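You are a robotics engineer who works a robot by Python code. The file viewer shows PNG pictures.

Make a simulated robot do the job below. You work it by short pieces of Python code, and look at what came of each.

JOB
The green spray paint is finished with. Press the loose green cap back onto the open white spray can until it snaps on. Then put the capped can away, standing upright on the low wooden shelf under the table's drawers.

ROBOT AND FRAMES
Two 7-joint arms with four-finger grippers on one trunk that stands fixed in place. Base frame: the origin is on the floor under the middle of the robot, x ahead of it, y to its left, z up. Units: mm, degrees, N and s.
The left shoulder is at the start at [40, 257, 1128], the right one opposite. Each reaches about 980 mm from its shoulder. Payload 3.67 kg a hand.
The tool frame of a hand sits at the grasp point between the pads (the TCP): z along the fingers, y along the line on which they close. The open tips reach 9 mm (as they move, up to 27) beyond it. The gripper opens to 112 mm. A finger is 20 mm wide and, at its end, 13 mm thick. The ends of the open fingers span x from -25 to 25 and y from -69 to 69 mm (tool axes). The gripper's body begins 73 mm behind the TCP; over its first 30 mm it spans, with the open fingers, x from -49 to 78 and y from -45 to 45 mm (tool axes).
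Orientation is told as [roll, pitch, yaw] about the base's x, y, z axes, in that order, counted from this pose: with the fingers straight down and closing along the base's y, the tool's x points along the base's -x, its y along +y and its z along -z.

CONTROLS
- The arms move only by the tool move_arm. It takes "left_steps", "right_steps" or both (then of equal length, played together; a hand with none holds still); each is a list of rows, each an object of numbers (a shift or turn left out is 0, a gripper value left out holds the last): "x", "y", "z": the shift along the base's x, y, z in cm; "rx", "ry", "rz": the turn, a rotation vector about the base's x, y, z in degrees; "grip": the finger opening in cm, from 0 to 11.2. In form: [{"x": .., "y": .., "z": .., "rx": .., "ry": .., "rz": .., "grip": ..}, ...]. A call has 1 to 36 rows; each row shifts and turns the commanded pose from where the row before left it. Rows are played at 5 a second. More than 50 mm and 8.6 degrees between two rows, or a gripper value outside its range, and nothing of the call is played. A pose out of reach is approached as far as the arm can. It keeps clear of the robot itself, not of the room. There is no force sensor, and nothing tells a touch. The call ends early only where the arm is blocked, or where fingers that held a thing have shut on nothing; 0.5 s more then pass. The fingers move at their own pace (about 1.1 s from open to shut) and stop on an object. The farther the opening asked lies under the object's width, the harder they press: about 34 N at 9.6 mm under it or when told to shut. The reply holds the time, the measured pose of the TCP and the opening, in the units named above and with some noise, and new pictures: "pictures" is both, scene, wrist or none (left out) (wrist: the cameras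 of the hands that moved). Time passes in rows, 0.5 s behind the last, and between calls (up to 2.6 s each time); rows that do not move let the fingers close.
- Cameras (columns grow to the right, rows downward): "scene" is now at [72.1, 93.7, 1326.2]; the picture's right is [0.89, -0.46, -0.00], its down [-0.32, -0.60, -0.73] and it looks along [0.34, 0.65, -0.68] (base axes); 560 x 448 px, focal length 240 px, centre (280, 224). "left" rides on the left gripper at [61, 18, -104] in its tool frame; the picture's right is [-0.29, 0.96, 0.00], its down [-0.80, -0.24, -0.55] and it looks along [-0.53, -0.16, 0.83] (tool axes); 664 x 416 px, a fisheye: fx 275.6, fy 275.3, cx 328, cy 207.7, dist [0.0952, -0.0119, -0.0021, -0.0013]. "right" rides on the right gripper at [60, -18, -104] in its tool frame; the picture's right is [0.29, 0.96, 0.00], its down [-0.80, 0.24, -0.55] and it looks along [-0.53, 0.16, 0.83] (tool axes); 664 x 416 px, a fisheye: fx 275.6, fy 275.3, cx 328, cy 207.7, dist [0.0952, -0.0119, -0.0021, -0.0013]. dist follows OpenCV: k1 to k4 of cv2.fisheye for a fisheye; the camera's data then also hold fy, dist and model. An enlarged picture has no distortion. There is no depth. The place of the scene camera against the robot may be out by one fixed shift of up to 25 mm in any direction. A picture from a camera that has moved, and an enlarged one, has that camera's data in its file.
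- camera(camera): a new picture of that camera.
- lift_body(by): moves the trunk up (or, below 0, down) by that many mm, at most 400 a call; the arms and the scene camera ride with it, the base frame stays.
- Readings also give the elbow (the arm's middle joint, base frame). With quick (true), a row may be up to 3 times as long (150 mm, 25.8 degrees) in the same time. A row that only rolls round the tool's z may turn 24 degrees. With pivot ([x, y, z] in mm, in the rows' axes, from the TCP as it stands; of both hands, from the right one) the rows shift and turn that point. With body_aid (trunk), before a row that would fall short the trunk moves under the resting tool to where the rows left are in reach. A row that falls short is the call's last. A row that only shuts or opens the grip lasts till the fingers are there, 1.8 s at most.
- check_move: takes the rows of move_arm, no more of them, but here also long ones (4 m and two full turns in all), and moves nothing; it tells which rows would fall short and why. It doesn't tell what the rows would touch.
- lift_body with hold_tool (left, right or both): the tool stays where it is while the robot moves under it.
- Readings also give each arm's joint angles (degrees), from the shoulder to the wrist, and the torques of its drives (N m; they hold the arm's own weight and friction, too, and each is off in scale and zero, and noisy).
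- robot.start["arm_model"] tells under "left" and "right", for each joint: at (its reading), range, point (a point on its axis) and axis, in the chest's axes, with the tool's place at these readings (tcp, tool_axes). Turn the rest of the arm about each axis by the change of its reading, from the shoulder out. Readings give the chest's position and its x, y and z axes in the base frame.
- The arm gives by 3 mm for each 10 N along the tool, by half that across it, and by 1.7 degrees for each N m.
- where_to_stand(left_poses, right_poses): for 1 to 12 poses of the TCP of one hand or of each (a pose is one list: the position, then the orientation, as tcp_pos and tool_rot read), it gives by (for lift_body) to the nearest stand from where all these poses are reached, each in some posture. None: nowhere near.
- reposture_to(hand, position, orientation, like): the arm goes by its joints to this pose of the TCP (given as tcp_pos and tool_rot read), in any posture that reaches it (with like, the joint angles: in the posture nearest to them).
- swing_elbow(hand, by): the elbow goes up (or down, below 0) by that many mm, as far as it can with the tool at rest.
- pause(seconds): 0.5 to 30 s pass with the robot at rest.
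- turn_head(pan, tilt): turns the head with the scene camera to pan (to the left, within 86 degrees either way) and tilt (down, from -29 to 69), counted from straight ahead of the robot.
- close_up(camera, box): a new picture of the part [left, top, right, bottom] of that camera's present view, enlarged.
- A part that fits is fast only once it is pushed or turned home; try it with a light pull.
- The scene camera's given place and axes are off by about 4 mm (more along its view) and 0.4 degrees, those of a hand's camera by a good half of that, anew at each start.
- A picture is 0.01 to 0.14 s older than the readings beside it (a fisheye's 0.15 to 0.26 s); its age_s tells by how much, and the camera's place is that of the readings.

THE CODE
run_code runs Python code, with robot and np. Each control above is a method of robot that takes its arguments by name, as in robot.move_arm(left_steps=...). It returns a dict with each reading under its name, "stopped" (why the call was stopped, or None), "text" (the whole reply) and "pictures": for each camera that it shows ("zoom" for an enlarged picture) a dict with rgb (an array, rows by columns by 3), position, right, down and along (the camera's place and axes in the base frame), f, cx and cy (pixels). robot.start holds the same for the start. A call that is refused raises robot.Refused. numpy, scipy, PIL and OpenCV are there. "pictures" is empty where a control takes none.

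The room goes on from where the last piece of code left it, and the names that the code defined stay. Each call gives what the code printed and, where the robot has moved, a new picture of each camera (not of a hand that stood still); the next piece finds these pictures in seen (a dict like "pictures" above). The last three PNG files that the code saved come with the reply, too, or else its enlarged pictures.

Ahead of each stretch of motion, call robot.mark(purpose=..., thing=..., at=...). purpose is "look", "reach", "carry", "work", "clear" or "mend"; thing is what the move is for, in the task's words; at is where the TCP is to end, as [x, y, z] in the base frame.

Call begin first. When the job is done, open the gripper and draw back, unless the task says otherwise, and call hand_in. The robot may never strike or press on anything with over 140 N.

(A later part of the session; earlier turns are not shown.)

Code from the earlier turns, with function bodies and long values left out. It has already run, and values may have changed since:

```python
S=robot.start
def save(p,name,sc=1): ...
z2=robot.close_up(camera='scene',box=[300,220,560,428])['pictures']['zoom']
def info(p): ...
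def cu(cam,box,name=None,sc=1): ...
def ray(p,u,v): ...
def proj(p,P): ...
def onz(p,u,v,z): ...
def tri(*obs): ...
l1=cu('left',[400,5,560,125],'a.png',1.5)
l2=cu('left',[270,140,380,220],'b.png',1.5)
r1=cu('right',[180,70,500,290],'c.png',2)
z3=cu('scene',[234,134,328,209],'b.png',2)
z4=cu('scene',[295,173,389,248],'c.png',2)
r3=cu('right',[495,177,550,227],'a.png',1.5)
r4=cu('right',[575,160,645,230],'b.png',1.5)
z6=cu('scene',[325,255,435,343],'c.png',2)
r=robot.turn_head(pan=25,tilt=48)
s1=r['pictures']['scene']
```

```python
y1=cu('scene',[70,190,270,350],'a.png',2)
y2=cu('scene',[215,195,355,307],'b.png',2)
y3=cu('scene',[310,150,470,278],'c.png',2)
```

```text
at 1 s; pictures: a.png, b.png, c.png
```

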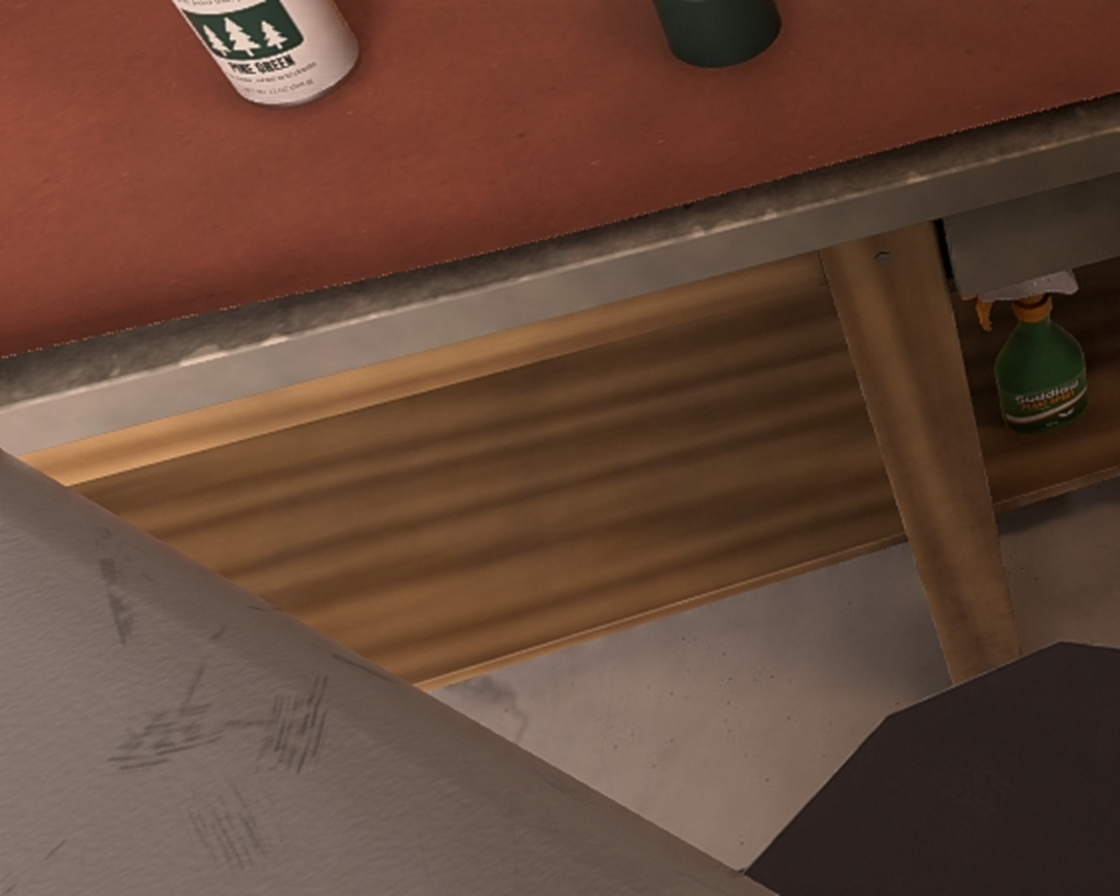

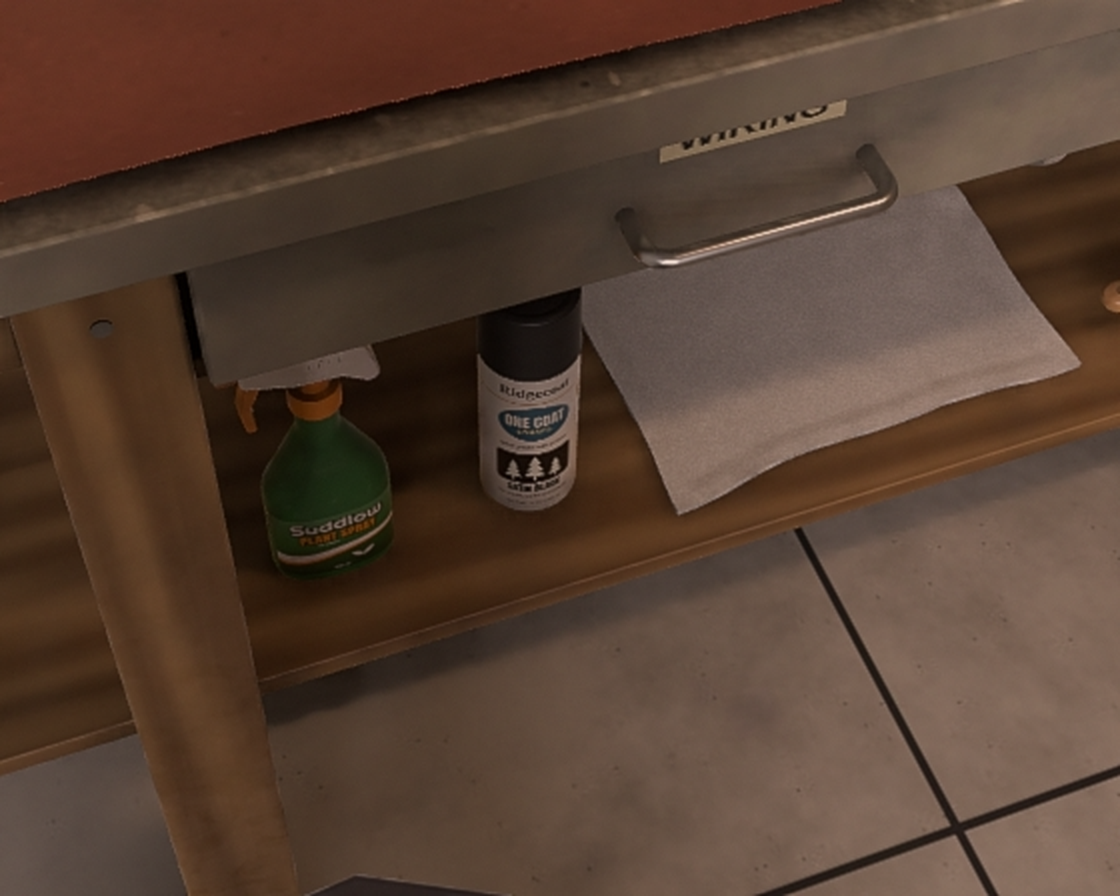

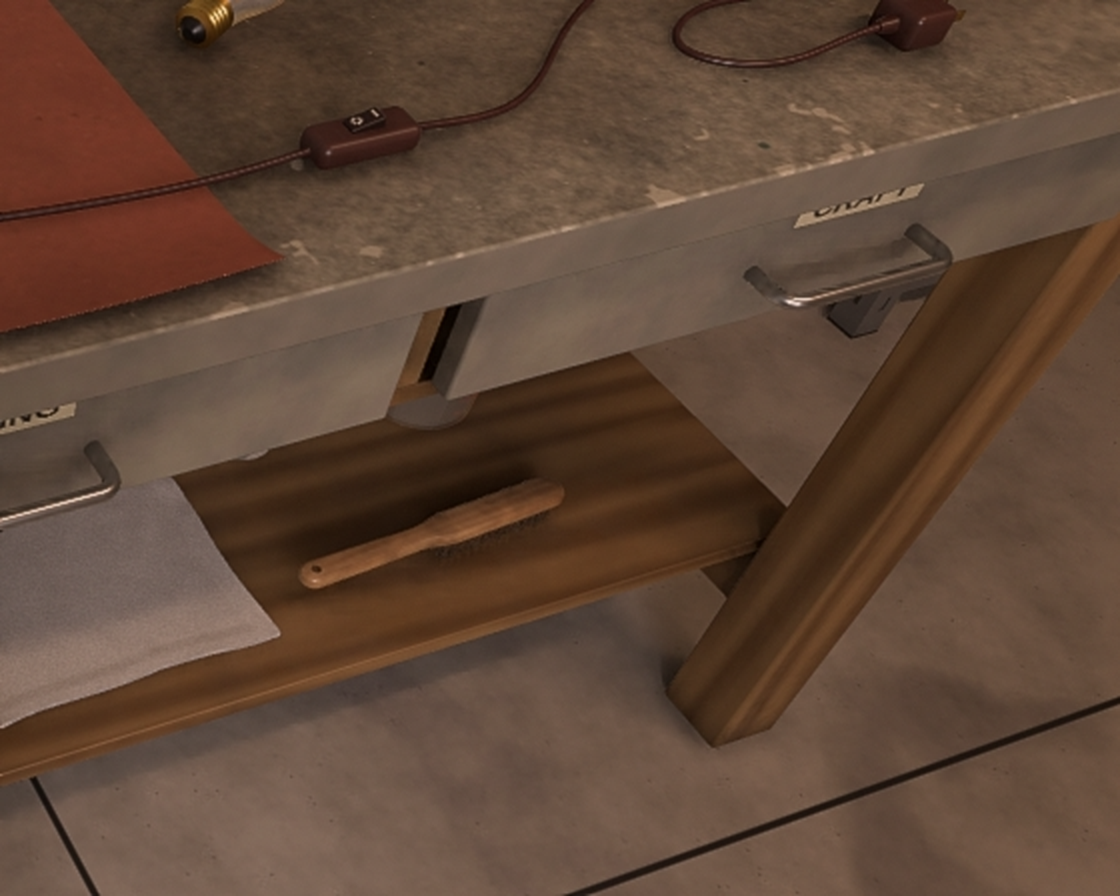

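```python
from scipy.optimize import least_squares
from scipy.spatial.transform import Rotation as Rot
def corr(p,cam,x):
    q=dict(p);A=np.c_[p['right'],p['down'],p['along']]
    i={'s':3,'l':9,'r':15}[cam]
    q['position']=np.array(p['position'])+A@x[i:i+3]+(x[:3] if cam=='s' else 0)
    A=A@Rot.from_rotvec(np.radians(x[i+3:i+6])).as_matrix()
    q['right'],q['down'],q['along']=A.T
    return q
OBS={
'cap':[('s',z4,583/2,376/2),('l',l2,501/1.5,591/1.5),('r',r3,567/1.5,604/1.5)],
'noz':[('s',z3,549/2,163/2),('l',l1,634/1.5,592/1.5)],
'tree':[('s',z3,549/2,648/2),('l',l1,157/1.5,545/1.5),('r',r4,335/1.5,398/1.5)],
'yel':[('s',z3,631/2,478/2),('l',l1,227/1.5,671/1.5),('r',r4,431/1.5,539/1.5)],
'c1':[('s',z6,824/2,737/2),('s',y2,679/2,514/2),('r',r1,694/2,628/2)],
'c2':[('s',z2,397,269),('s',y2,1081/2,365/2),('r',r1,472/2,749/2)],
'brush':[('s',z2,426,257),('s',y3,316/2,570/2),('r',r1,454/2,791/2)],
'mat':[('s',z2,494,144),('s',y3,284/2,260/2),('r',r1,548/2,893/2)],
'floor':[('s',z2,275,382),('s',y2,957/2,828/2),('r',r1,514/2,494/2)],
'bulb':[('s',z2,481,41),('s',y3,186/2,32/2),('r',r1,610/2,1087/2)],
'hL':[('s',z6,1017/2,328/2),('s',y2,626/2,216/2),('r',r1,804/2,699/2)],
'hR':[('s',z2,364,168),('s',y2,866/2,151/2),('r',r1,653/2,767/2)],
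'drawerBL':[('s',z6,329/2,243/2),('s',y2,213/2,388/2),('r',r1,1058/2,557/2)],
}
def BA():
    names=list(OBS);x0=np.r_[np.zeros(21),np.concatenate([tri(*[o[1:] for o in OBS[n]])[0] for n in names])]
    sig=np.r_[[12]*3,3,3,5,[.3]*3,2,2,3,[.2]*3,2,2,3,[.2]*3]
    def f(x):
        res=list(x[:21]/sig)
        for j,n in enumerate(names):
            P=x[21+3*j:24+3*j]
            for c,p,u,v in OBS[n]:
                o,d=ray(corr(p,c,x),u,v);w=(P-o)/np.linalg.norm(P-o)
                res+=list(np.cross(w,d)/0.0015)
            if n.startswith('floor'):res.append(P[2]/1.)
        return np.array(res)
    r=least_squares(f,x0);C=np.linalg.inv(r.jac.T@r.jac);sd=np.sqrt(np.diag(C))
    print(r.cost,r.x[:21])
    PT={}
    for j,n in enumerate(names):PT[n]=r.x[21+3*j:24+3*j];print(n,PT[n].round(1),sd[21+3*j:24+3*j].round(1))
    return r.x[:21],PT
X,PT=BA()
```

```text
5.624030726049445 [-8.34  -7.542 -6.667  0.317  1.636 -2.683 -0.16   0.028 -0.067 -0.188
 -0.152  1.4    0.015 -0.008 -0.01   0.413  0.637 -1.324  0.003 -0.114
 -0.096]
cap [530.1 529.5 834.3] [2.3 2.2 3.2]
noz [397.2 725.5 976.7] [2.2 4.2 4.1]
tree [382.9 698.4 841.8] [2.1 3.1 3.9]
yel [408.2 695.7 893. ] [2.1 3.1 3.7]
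c1 [799.8 242.5 216.9] [ 7.2  3.8 12. ]
c2 [1042.7   27.6  215.4] [12.4  3.5 15.3]
brush [1088.1   17.7  251.4] [13.5  3.6 15.5]
mat [778.1  87.3 788. ] [6.1 2.7 6.2]
floor [775.5   0.9  -0. ] [3.7 3.5 1. ]
bulb [956.2 185.6 784.7] [9.4 3.5 6.9]
hL [646.6 236.5 672. ] [3.8 2.9 5.7]
hR [733.3 151.5 670.4] [5.  2.8 6.4]
drawerBL [509.2 375.5 631.2] [2.9 3.1 5.5]
at 1 s; pictures: none, as the robot has not moved
```

```python
C=lambda p,c:corr(p,c,X)
Y1,Y2,Y3,R1,Z6=C(y1,'s'),C(y2,'s'),C(y3,'s'),C(r1,'r'),C(z6,'s')
a=onz(Y1,0,411/2,782);b=onz(Y3,1120/2,94/2,782);print(a,b)
U=(b-a);U/=np.linalg.norm(U);N=np.array([-U[1],U[0],0]);print(U,N,np.degrees(np.arctan2(N[1],N[0])))
T=lambda P:np.array([P@U,P@N,P[2]]).round(1)
B=lambda u,n,z:u*U+n*N+np.array([0,0,z])
print('table edge',T(a),T(b),T(onz(R1,1328/2,524/2,782)),T(onz(R1,277/2,979/2,782)))
for n in PT:print(n,T(PT[n]))
zs=214
print('shelf edge',[T(onz(Y1,420/2,686/2,zs)),T(onz(Y1,903/2,532/2,zs)),T(onz(Y2,262/2,680/2,zs)),T(onz(Y2,1120/2,420/2,zs)),T(onz(R1,930/2,485/2,zs)),T(onz(R1,1328/2,292/2,zs)),T(onz(R1,200/2,842/2,zs))])
print('leg',T(onz(R1,869/2,382/2,0)),T(onz(R1,922/2,354/2,0)))
print('bottle front',T(onz(Y2,338/2,577/2,zs)),'L',T(onz(Y2,272/2,545/2,zs)),'R',T(onz(Y2,394/2,535/2,zs)))
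print('can front',T(onz(Y2,529/2,512/2,zs)),'L',T(onz(Y2,481/2,478/2,zs)),'R',T(onz(Y2,577/2,478/2,zs)))
def Rtool(rpy): return Rot.from_euler('xyz',rpy,degrees=True).as_matrix()@np.diag([-1,1,-1.])
def rpy(R): return Rot.from_matrix(R@np.diag([-1,1,-1.])).as_euler('xyz',degrees=True)
```

```text
[175.006 666.556 782.   ] [1120.665 -292.473  782.   ]
[ 0.702 -0.712  0.   ] [0.712 0.702 0.   ] 44.597824074977616
table edge [-351.7  592.6  782. ] [995.1 592.6 782. ] [ -2.2 592.3 782. ] [698.4 598.5 782. ]
cap [ -4.8 749.3 834.3]
noz [-237.7  792.2  976.7]
tree [-228.4  763.1  841.8]
yel [-208.7  779.1  893. ]
c1 [388.9 739.8 216.9]
c2 [712.5 761.8 215.4]
brush [751.4 787.2 251.4]
mat [484.2 615.3 788. ]
floor [543.9 552.8  -0. ]
bulb [539.2 811.2 784.7]
hL [285.6 626.5 672. ]
hR [407.  628.5 670.4]
drawerBL [ 90.2 626.2 631.2]
shelf edge [array([-395.7,  709.3,  214. ]), array([  7.9, 713.8, 214. ]), array([ 92.6, 713.4, 214. ]), array([714.5, 709.9, 214. ]), array([ 88.2, 709. , 214. ]), array([-316.9,  708.1,  214. ]), array([1123.7,  715.3,  214. ])]
leg [ 83.1 638.4   0. ] [ 15.  637.9   0. ]
bottle front [158.8 770.1 214. ] L [123.9 808.6 214. ] R [203.2 789.  214. ]
can front [295.  776.1 214. ] L [273.2 813.2 214. ] R [335.5 791.2 214. ]
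at 1 s; pictures: none, as the robot has not moved
```

```python
L1,L2,R3,R4,Z3,Z4=C(l1,'l'),C(l2,'l'),C(r3,'r'),C(r4,'r'),C(z3,'s'),C(z4,'s')
def circ_res(p,pts,sc,c,z,r): return [np.linalg.norm(onz(p,u/sc,v/sc,z)[:2]-c)-r for u,v in pts]
# cap bottom
def f(x):
    c=PT['cap'][:2]
    return circ_res(L2,[(505,264),(400,292),(340,355),(610,293),(672,358)],1.5,c,x[0],x[1])+circ_res(R3,[(161,490),(200,397),(300,314),(440,274),(175,546)],1.5,c,x[0],x[1])+circ_res(Z4,[(570,599),(480,573),(437,528),(640,581),(665,553)],2,c,x[0],x[1])
r=least_squares(f,[783,33]);print('cap bottom',r.x,r.fun)
def f(x):
    return circ_res(L1,[(545,371),(620,397),(658,470),(410,765),(340,740),(299,640),(330,530),(400,440),(480,748)],1.5,x[:2],x[2],x[3])+circ_res(Z3,[(433,312),(667,308),(550,365),(480,354),(620,351)],2,x[:2],x[2],x[3])+circ_res(R4,[(565,668),(600,698),(620,592),(720,530),(820,510),(868,535)],1.5,x[:2],x[2],x[3])
r=least_squares(f,[397,725,935,33]);print('rim',r.x,r.fun);rim=r.x
def f(x):
    c=rim[:2]
    return circ_res(Z3,[(550,808),(490,796),(620,792)],2,c,x[0],rim[3])+circ_res(R4,[(68,425),(100,365),(170,318),(230,302)],1.5,c,x[0],rim[3])
r=least_squares(f,[783]);print('can bottom',r.x,r.fun)
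# kinematics
AM=S['arm_model']
def fk(q,side='left',chest=None):
    m=AM[side];R=np.eye(3);t=np.zeros(3);pts=[]
    for i in range(7):
        p=np.array(m['point'][i]);a=np.array(m['axis'][i]);a=a/np.linalg.norm(a)
        pts.append(R@p+t)
        Ri=Rot.from_rotvec(a*np.radians(q[i]-m['at'][i])).as_matrix()
        t=t+R@(p-Ri@p);R=R@Ri
    ch=np.array(S['chest position'] if chest is None else chest);A=np.array(S['chest axes']).T
    return ch+A@(R@np.array(m['tcp'])+t),A@R@np.array(m['tool_axes']).T,[ch+A@p for p in pts]
print(fk(S['left_joint angles']))
for pit in (-45,-60,-75,-90):
    print(pit,robot.where_to_stand(left_poses=[list(B(236,757,335))+[0,pit,30]])['text'],robot.where_to_stand(left_poses=[[397,725,903,0,pit,45]])['text'])
```

```text
cap bottom [781.533  32.763] [-0.119 -0.065 -0.381  0.029 -0.059  0.655  0.618  0.355  0.151  0.674
 -0.533 -0.494  0.437 -0.842 -0.425]
rim [397.856 726.082 933.936  32.41 ] [ 0.022 -0.154 -0.062  0.14  -0.09   0.061 -0.161 -0.336 -0.283 -0.154
  0.424 -0.345 -0.319 -1.197  0.287  0.168 -0.168  1.667  0.405  0.096]
can bottom [783.277] [-0.459 -0.716 -0.024  0.162  0.69   0.152  0.254]
(array([ 405.714,  569.006, 1068.085]), array([[-1.   , -0.002,  0.001],
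       [-0.002,  1.   ,  0.001],
       [-0.001,  0.001, -1.   ]]), [array([  40.234,  180.917, 1128.277]), array([  40.204,  256.318, 1128.312]), array([  22.951,  357.96 , 1150.356]), array([  13.795,  598.792, 1209.747]), array([ 141.328,  610.252, 1241.159]), array([ 405.374,  568.845, 1289.592]), array([ 405.51 ,  568.911, 1234.59 ])])
-45 by: -200.0 by: 0.0
-60 by: -200.0 by: 0.0
-75 by: None by: 0.0
-90 by: None by: 0.0
at 1 s; pictures: scene
```

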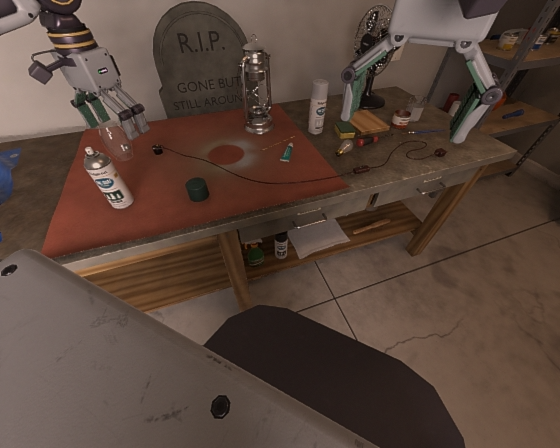

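```python
from scipy.spatial.transform import Slerp
from scipy.interpolate import PchipInterpolator
cmdP=np.array(S['left_tcp_pos'],float);cmdR=Rtool([0,0,0])
def path(wps,v=35,w=6.5,nmin=2,P0=None,R0_=None,ease=True):
    """wps: list of (pos,rpy). returns sampled poses along a smooth spline"""
    P0=cmdP if P0 is None else P0;E0=rpy(cmdR if R0_ is None else R0_)
    K=np.array([np.r_[P0,E0]]+[np.r_[p,e] for p,e in wps],float)
    d=[max(np.linalg.norm(K[i+1,:3]-K[i,:3])/v,np.linalg.norm(K[i+1,3:]-K[i,3:])/w,1e-3) for i in range(len(K)-1)]
    s=np.r_[0,np.cumsum(d)];sp=PchipInterpolator(s,K)
    n=max(nmin,int(np.ceil(s[-1]+(2 if ease else 0))))
    wt=np.array([min(1,(i+1)/3,(n-i)/3) for i in range(n)]) if ease else np.ones(n)
    ss=np.cumsum(wt)/wt.sum()*s[-1]
    return [(k[:3],Rtool(k[3:])) for k in sp(ss)]
def rows(ps,grip=None,P0=None,R0_=None):
    P=cmdP if P0 is None else P0;R=cmdR if R0_ is None else R0_;out=[]
    for i,(p,Rn) in enumerate(ps):
        d=(p-P)/10;rv=np.degrees(Rot.from_matrix(Rn@R.T).as_rotvec())
        row=dict(x=float(d[0]),y=float(d[1]),z=float(d[2]),rx=float(rv[0]),ry=float(rv[1]),rz=float(rv[2]))
        if grip is not None:
            g=grip.get(i) if isinstance(grip,dict) else grip
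            if g is not None: row['grip']=float(g)
        out.append(row);P,R=p,Rn
    return out
def show(r):
    print({k:r[k] for k in ['stopped','t','left_tcp_pos','left_tool_rot','left_opening','left_joint angles','left_joint torques','left_elbow','chest position'] if k in r})
LOG=[]
def go(ps,grip=None,extra=[],pre=[],**kw):
    global cmdP,cmdR,last
    r=robot.move_arm(left_steps=pre+rows(ps,grip)+extra,**kw)
    if ps: cmdP,cmdR=ps[-1][0].copy(),ps[-1][1].copy()
    last=r;LOG.append((cmdP.copy(),r));show(r);print('cmd',cmdP,rpy(cmdR));return r
robot.mark(purpose='reach',thing='loose green cap',at=[530,530,818])
r=go(path([([530,529.6,875],[0,0,0])]),grip=9.6)
print(r['text'])
l3=cu('left',[220,90,440,310],'a.png',1.5)
```

```text
{'stopped': None, 't': 4.2, 'left_tcp_pos': [528.6, 527.6, 876.5], 'left_tool_rot': [-0.1, 0.2, 0.2], 'left_opening': 96.0, 'left_joint angles': [33.8, 71.8, -26.4, 95.4, 75.7, -99.8, 13.4], 'left_joint torques': [17.32, 16.11, 12.51, 2.19, 0.12, 0.06, -0.06], 'left_elbow': [133.3, 586.8, 1040.7], 'chest position': [5.3, 2.0, 1126.9]}
cmd [530.  529.6 875. ] [0. 0. 0.]
t: 4.2
left_tcp_pos: [528.6, 527.6, 876.5]
left_tool_rot: [-0.1, 0.2, 0.2]
left_opening: 96.0
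left_joint angles: [33.8, 71.8, -26.4, 95.4, 75.7, -99.8, 13.4]
left_joint torques: [17.32, 16.11, 12.51, 2.19, 0.12, 0.06, -0.06]
left_elbow: [133.3, 586.8, 1040.7]
right_tcp_pos: [428.9, 22.4, 1183.5]
right_tool_rot: [-0.1, 0.2, -0.1]
right_opening: 111.9
right_joint angles: [109.9, 19.4, -72.2, 96.6, -67.2, 110.8, -95.7]
right_joint torques: [22.38, 1.42, 11.58, -3.89, -0.01, 0.05, -0.03]
right_elbow: [356.1, -343.8, 1252.6]
left joints allow a turn about the tool's z of: [180.0, -160.0]
trunk travel left (down, up): [-248.0, 266.0]
chest position: [5.3, 2.0, 1126.9]
chest axes: [[1.0, -0.0001, -0.0042], [0.0, 1.0, -0.0021], [0.0042, 0.0021, 1.0]]
head pan, tilt: [25.1, 47.9]
at 4 s; pictures: scene, left, a.png
```

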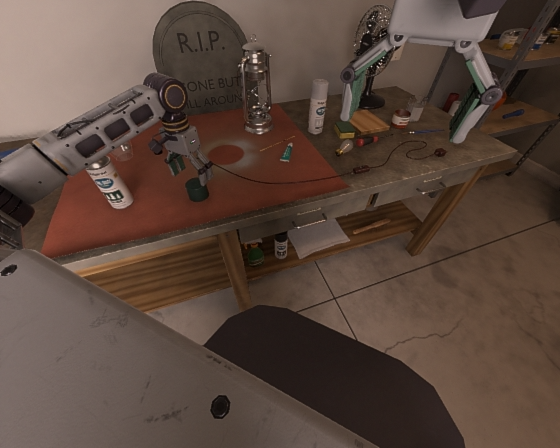

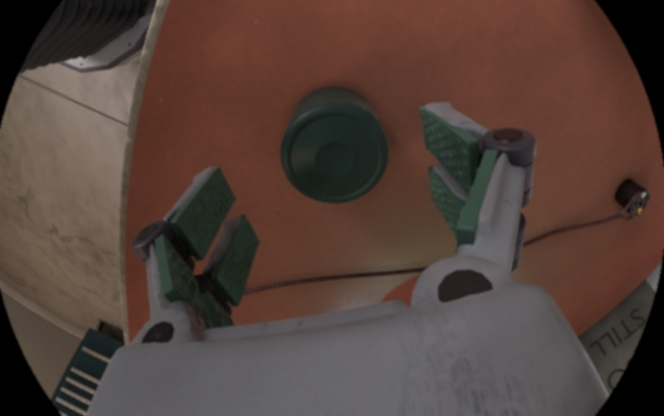

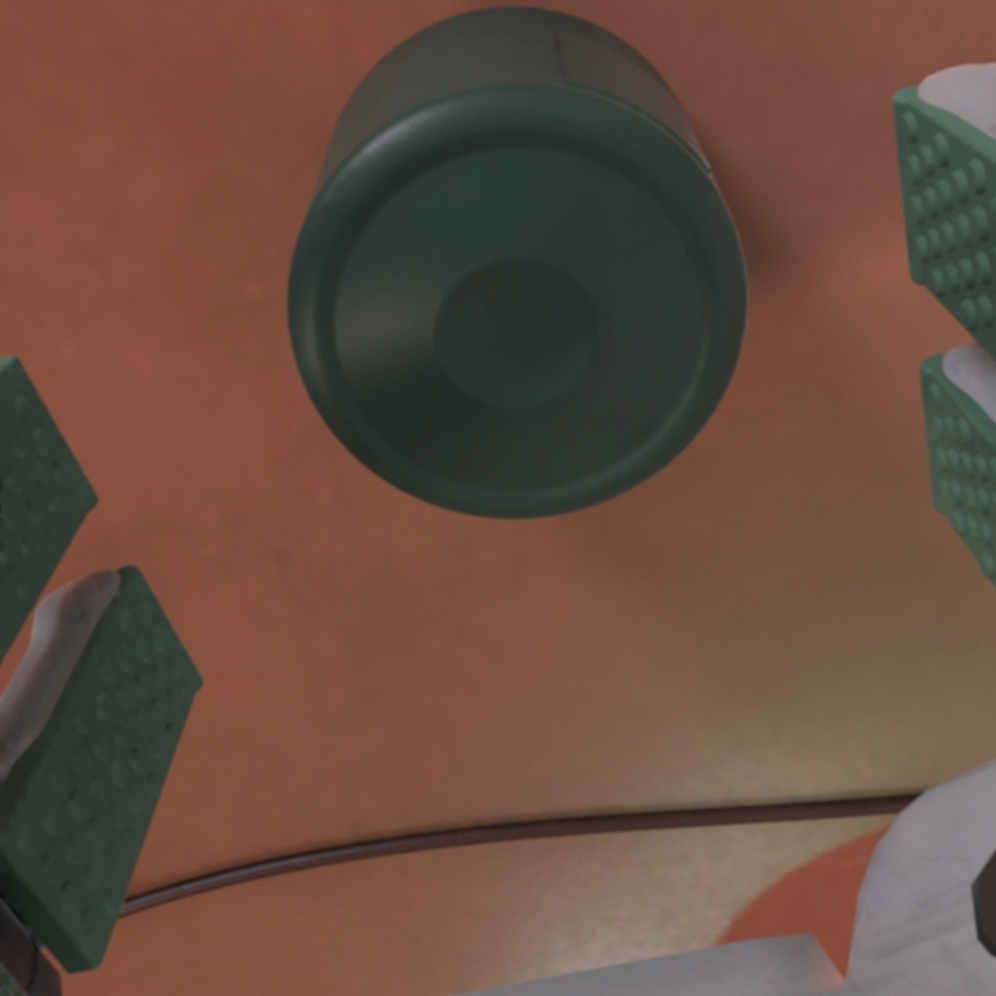

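```python
L3=C(l3,'l')
print(onz(L3,517/1.5,333/1.5,834.3), tri((L3,517/1.5,333/1.5),(R3,567/1.5,604/1.5)))
print(onz(L3,435/1.5,333/1.5,834.3)-onz(L3,599/1.5,333/1.5,834.3),onz(L2,431/1.5,591/1.5,834.3)-onz(L2,571/1.5,591/1.5,834.3))
for z in (828,831,834):
  print(z,np.linalg.norm(onz(L3,288/1.5,300/1.5,z)-onz(L3,747/1.5,295/1.5,z)),np.linalg.norm(onz(L2,303/1.5,570/1.5,z)-onz(L2,702/1.5,570/1.5,z)))
# pad corners: plane y=+-48 from TCP
tp=np.array(last['left_tcp_pos'])
for (u,v),y in [((893,95),48),((912,283),48),((920,360),48),((935,510),48),((16,358),-48),((98,500),-48),((135,567),-48),((203,684),-48)]:
    o,d=ray(L3,u/1.5,v/1.5);print(o+d*(tp[1]+y-o[1])/d[1]-tp)
```

```text
[528.452 530.007 834.3  ] (array([529.791, 529.911, 833.27 ]), [0.8, 0.8])
[ -6.314 -21.368   0.   ] [ -6.288 -21.027   0.   ]
828 63.894694018067376 63.3880270778004
831 62.625682978211124 62.82566307498296
834 61.35667193835473 62.263299072165665
[-24.522  48.    -17.52 ]
[ -4.068  48.    -17.279]
[  5.4    48.    -17.075]
[ 26.287  48.    -16.894]
[-25.442 -48.    -12.414]
[ -6.255 -48.    -12.617]
[  3.678 -48.    -12.371]
[ 23.6   -48.    -12.652]
at 4 s; pictures: none, as the robot has not moved
```

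```python
cmdP=np.array([528.8,528.0,876.2])
robot.mark(purpose='reach',thing='loose green cap',at=[529,530,817])
r=go(path([([529.2,529.6,817],[0,0,0])],v=25),grip={1:8.2},extra=[{'grip':5.0},{}])
l4=cu('left',[190,60,470,340],'a.png',1.5)
y4=cu('scene',[150,140,244,215],'b.png',2)
```

```text
{'stopped': None, 't': 6.1, 'left_tcp_pos': [529.3, 530.7, 817.9], 'left_tool_rot': [-0.1, -0.1, 0.0], 'left_opening': 63.9, 'left_joint angles': [29.1, 70.9, -27.9, 93.7, 73.4, -93.3, 12.4], 'left_joint torques': [17.5, 16.99, 12.38, 2.34, 0.03, -0.02, -0.05], 'left_elbow': [126.8, 582.7, 1027.1], 'chest position': [5.2, 2.0, 1126.9]}
cmd [529.2 529.6 817. ] [0. 0. 0.]
at 6 s; pictures: scene, left, a.png, b.png
```

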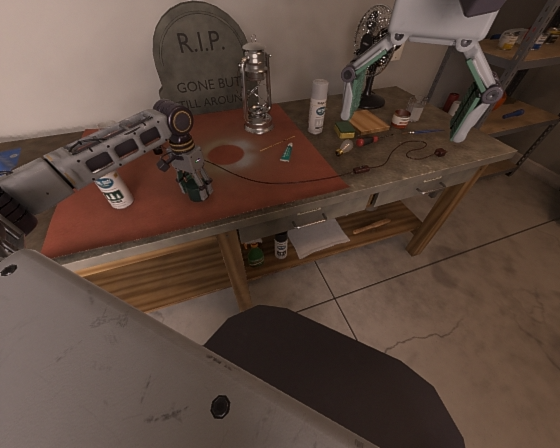

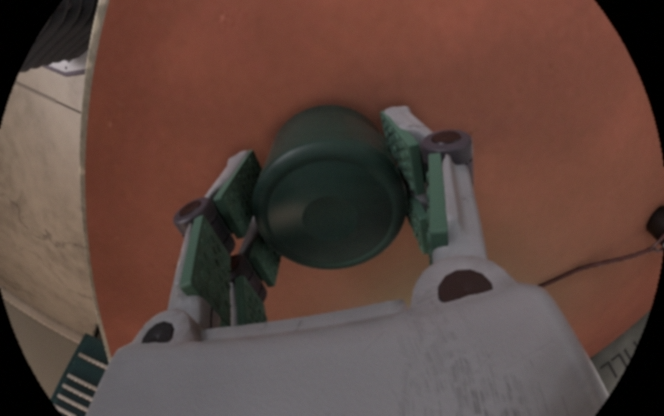

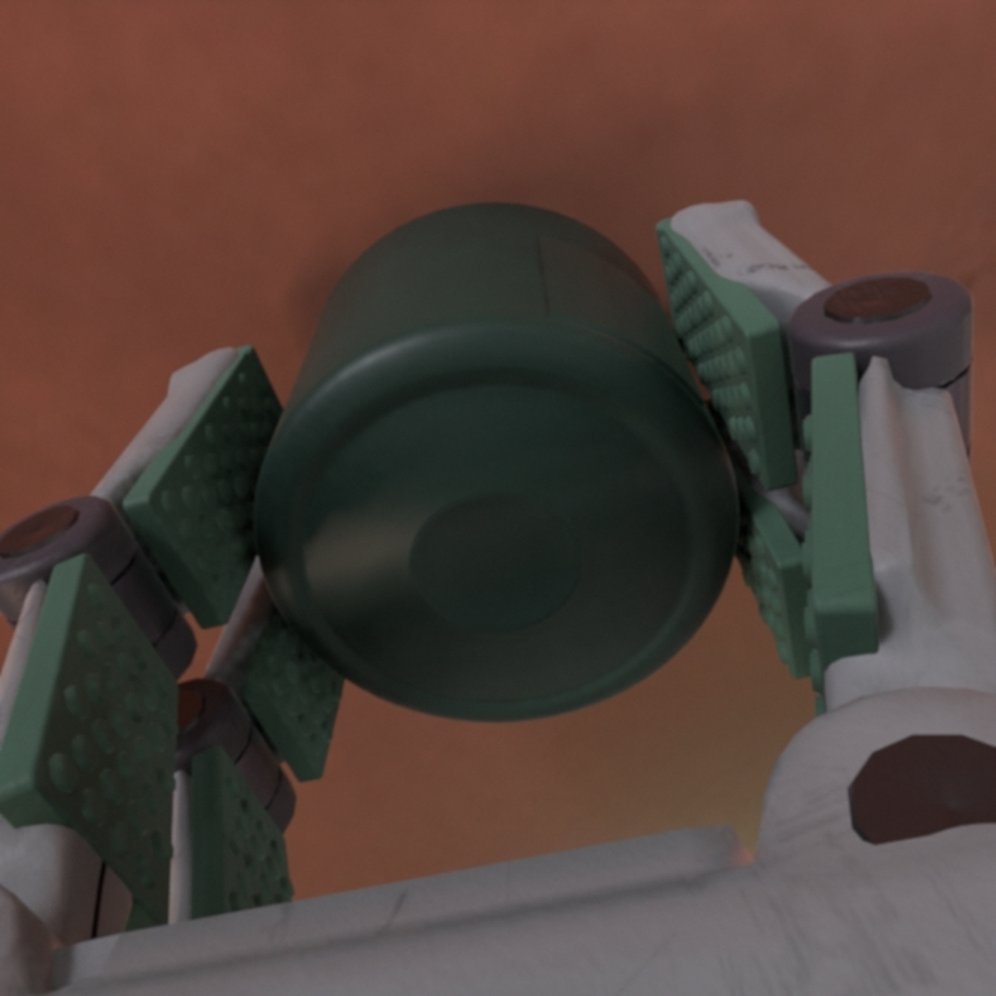

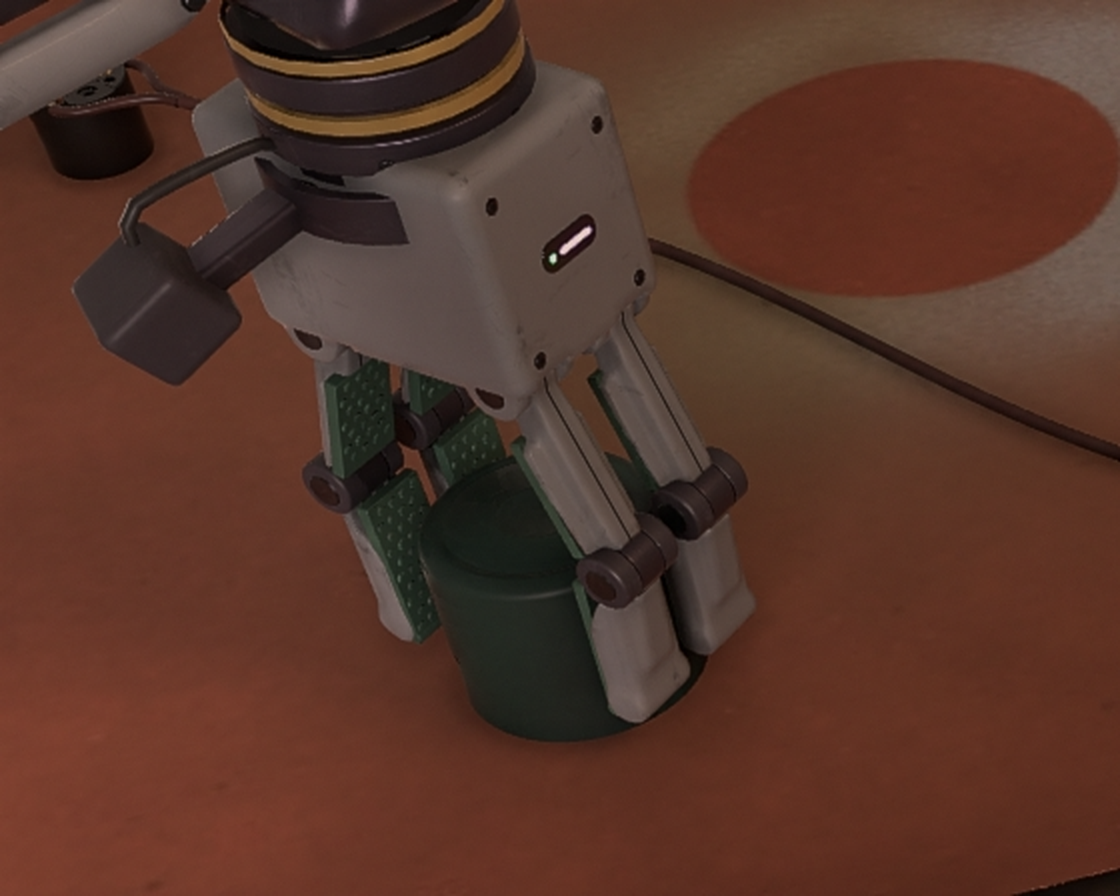

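```python
robot.mark(purpose='carry',thing='loose green cap',at=[397,726,1024])
r=go(path([([522,538,900],[0,0,0]),([470,620,1030],[0,0,0]),([410,707,1040],[0,0,0]),([397,726,1023],[0,0,0])],v=38))
l5=cu('left',[230,20,430,220],'a.png',1.5)
y5=cu('scene',[45,110,139,185],'b.png',2)
r5=cu('right',[610,180,664,240],'c.png',1.5)
```

```text
{'stopped': None, 't': 9.3, 'left_tcp_pos': [395.8, 726.3, 1022.6], 'left_tool_rot': [-0.1, -0.1, 0.0], 'left_opening': 63.9, 'left_joint angles': [38.4, 105.7, -34.9, 85.2, 101.9, -95.1, -13.6], 'left_joint torques': [8.8, 19.48, 12.64, -3.44, -0.06, 0.01, -0.03], 'left_elbow': [12.0, 601.6, 1205.1], 'chest position': [4.5, 3.1, 1126.5]}
cmd [ 397.  726. 1023.] [0. 0. 0.]
at 9 s; pictures: scene, left, a.png, b.png, c.png
```

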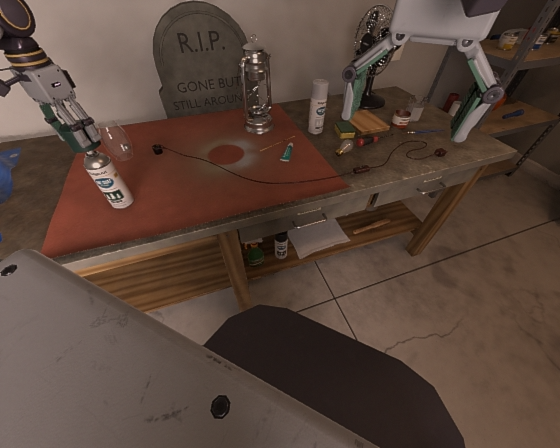

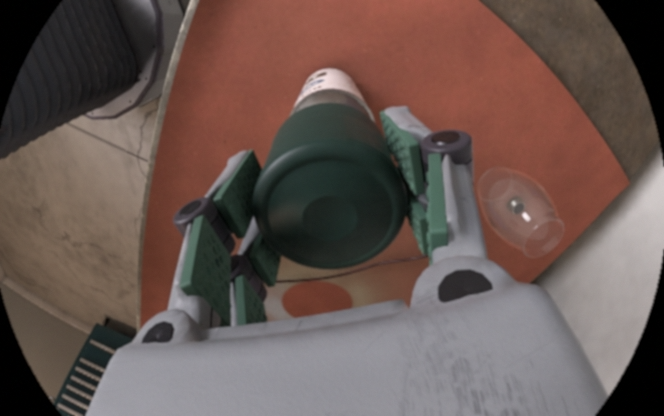

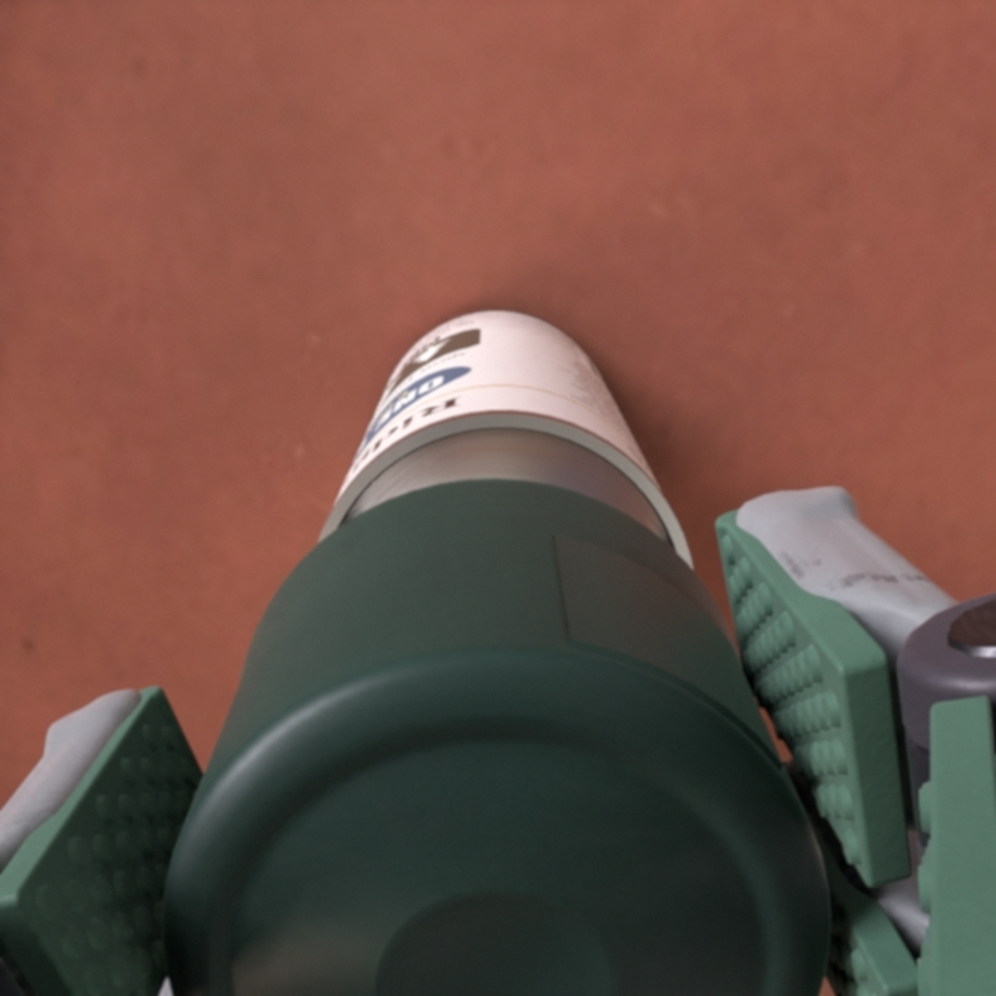

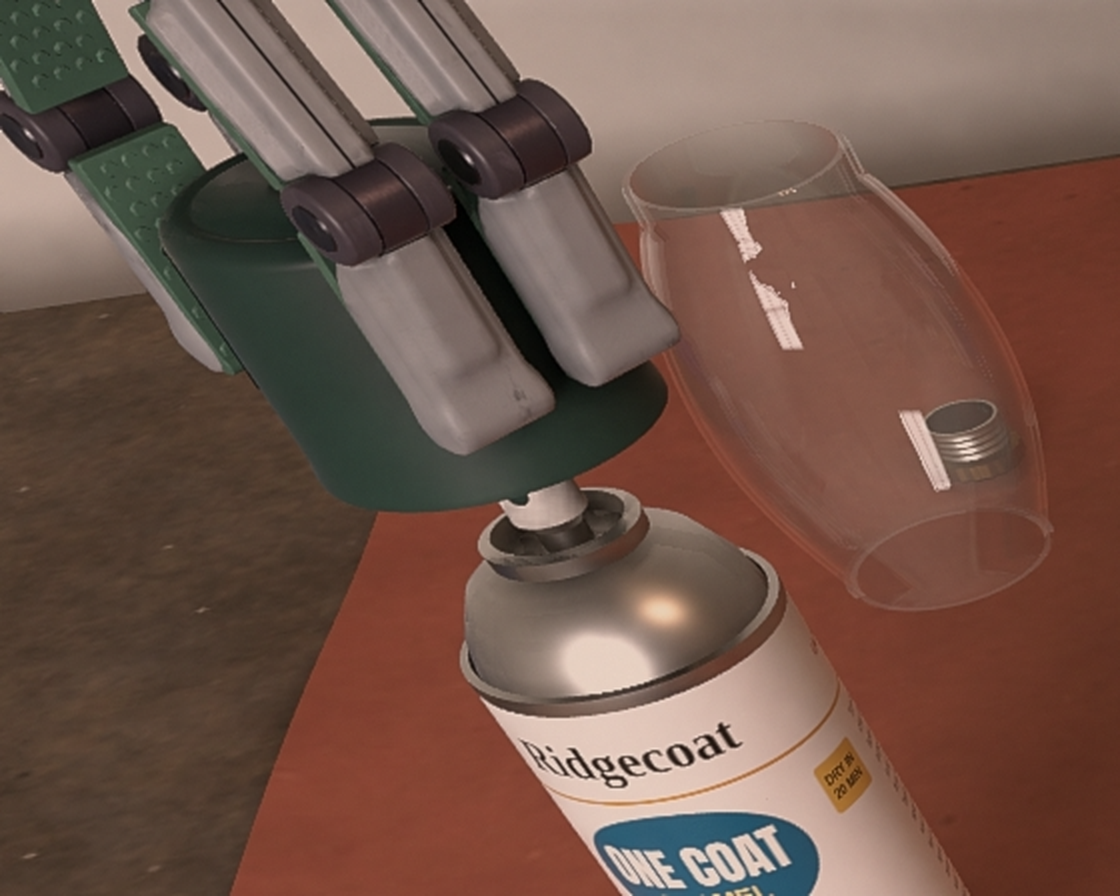

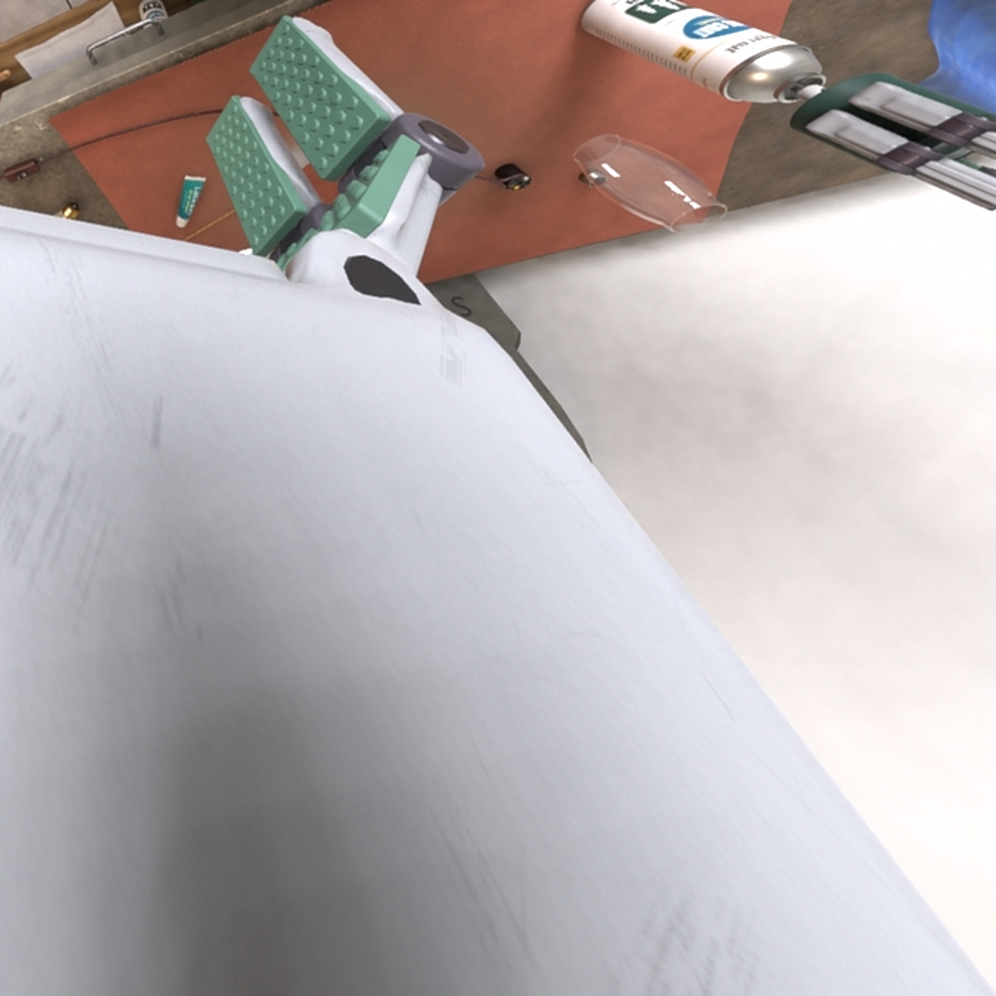

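```python
L5,Y5=C(l5,'l'),C(y5,'s')
def fitc(obs,x0,rfix=None):
    def f(x): return sum([circ_res(p,pts,sc,x[:2],x[2],x[3] if rfix is None else rfix) for p,pts,sc in obs],[])
    r=least_squares(f,x0);print(r.x,np.abs(r.fun).max());return r.x
capo=[(L5,[(497,479),(400,497),(340,525),(300,562),(260,622),(600,499),(660,537),(700,579),(730,635)],1.5),(Y5,[(668,395),(650,427),(600,463),(500,500),(420,512),(360,508),(330,492)],2)]
cano=[(L5,[(505,412),(420,428),(365,467),(335,505),(320,538),(590,432),(645,474),(680,525),(692,562)],1.5),(Y5,[(460,660),(480,688),(540,703),(620,696),(700,667),(760,620),(779,582),(765,557)],2)]
a=fitc(capo,[397,726,987,32.7]);b=fitc(cano,[397,726,934,32.5]);print(b-a)
r5=cu('right',[615,192,655,232],'c.png',1.5)
```

```text
[397.769 725.67  983.883  35.183] 2.2346982835407516
[398.131 727.254 934.116  33.625] 2.143655156808414
[  0.362   1.583 -49.768  -1.558]
at 9 s; pictures: c.png
```

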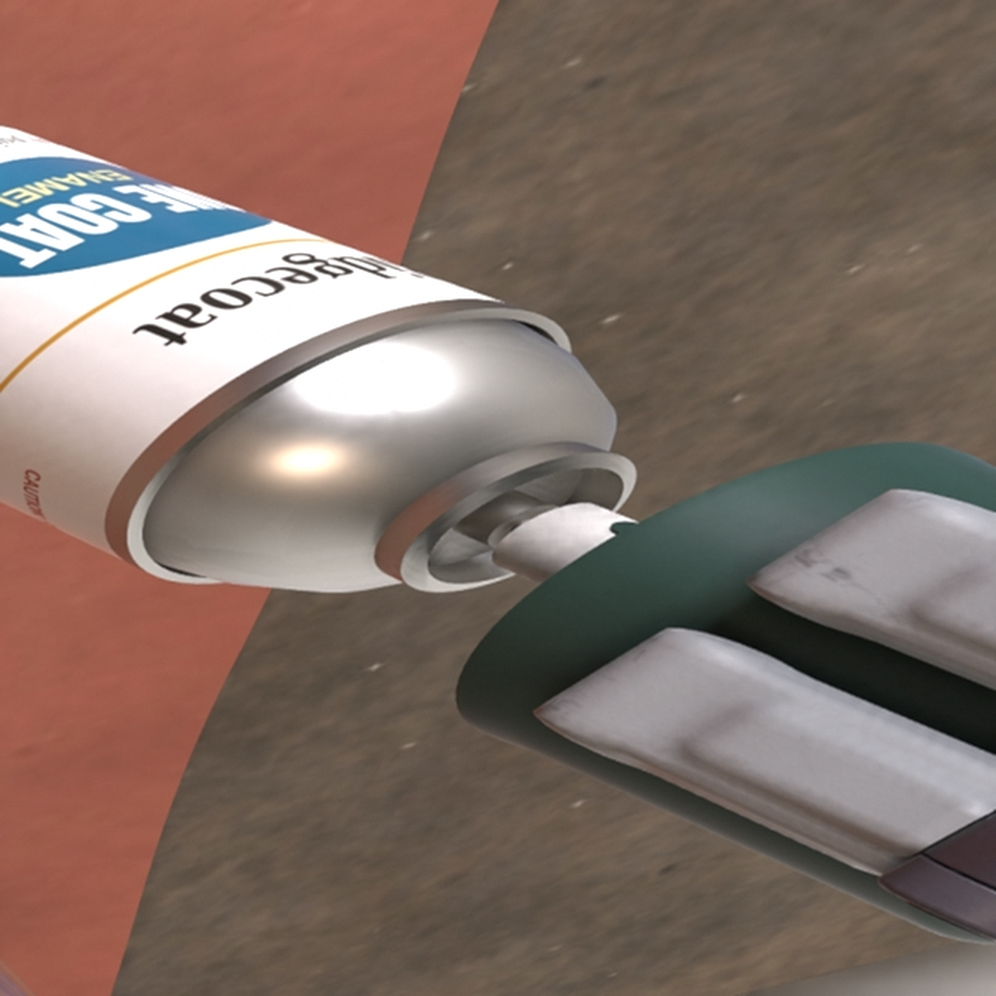

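```python
R5=C(r5,'r')
capo.append((R5,[(465,718),(456,697),(470,657),(520,602),(600,544),(700,491),(800,456),(890,442),(935,448)],1.5))
cano.append((R5,[(150,574),(126,540),(140,497),(200,432),(290,373),(400,325),(500,308),(550,318),(571,348)],1.5))
def lat(o,z):
    p,pts,sc=o
    r=least_squares(lambda x:circ_res(p,pts,sc,x[:2],z,x[2]),[397,726,33]);return r.x
def offs(capo,cano,zc,zn=934):
    A=[];bb=[]
    for o1,o2 in zip(capo,cano):
        a=lat(o1,zc);b=lat(o2,zn);d=np.array([397,726])-o1[0]['position'][:2];d/=np.linalg.norm(d);n=np.array([-d[1],d[0]])
        print(a,b,n,(b-a)[:2]@n);A.append(n);bb.append((b-a)[:2]@n)
    print(np.linalg.lstsq(np.array(A),np.array(bb),rcond=None)[0])
offs(capo,cano,986.6)
```

```text
[392.942 727.184  31.858] [395.256 728.247  32.019] [0.277 0.961] 1.6635535296714554
[395.014 717.631  33.152] [398.665 726.131  32.573] [-0.919  0.394] -0.009895794161157408
[396.832 715.089  32.752] [398.292 725.945  32.851] [-0.999  0.037] -1.0511475747740735
[0.899 1.551]
at 9 s; pictures: none, as the robot has not moved
```

```python
robot.mark(purpose='carry',thing='loose green cap',at=[397,728,978])
r=go(path([([398.1,727.4,1005],[0,0,0]),([398.1,727.4,978],[0,0,0])],v=12))
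l6=cu('left',[230,20,430,220],'a.png',1.5)
y6=cu('scene',[45,110,139,185],'b.png',2)
r6=cu('right',[615,192,655,232],'c.png',1.5)
```

```text
{'stopped': None, 't': 11.1, 'left_tcp_pos': [397.6, 727.4, 978.8], 'left_tool_rot': [-0.1, -0.1, 0.0], 'left_opening': 63.9, 'left_joint angles': [38.0, 106.1, -40.7, 86.8, 102.7, -88.9, -13.5], 'left_joint torques': [9.66, 19.51, 12.84, -4.21, 0.0, -0.01, -0.06], 'left_elbow': [8.9, 601.4, 1200.2], 'chest position': [4.5, 3.2, 1126.5]}
cmd [398.1 727.4 978. ] [0. 0. 0.]
at 11 s; pictures: scene, left, a.png, b.png, c.png
```

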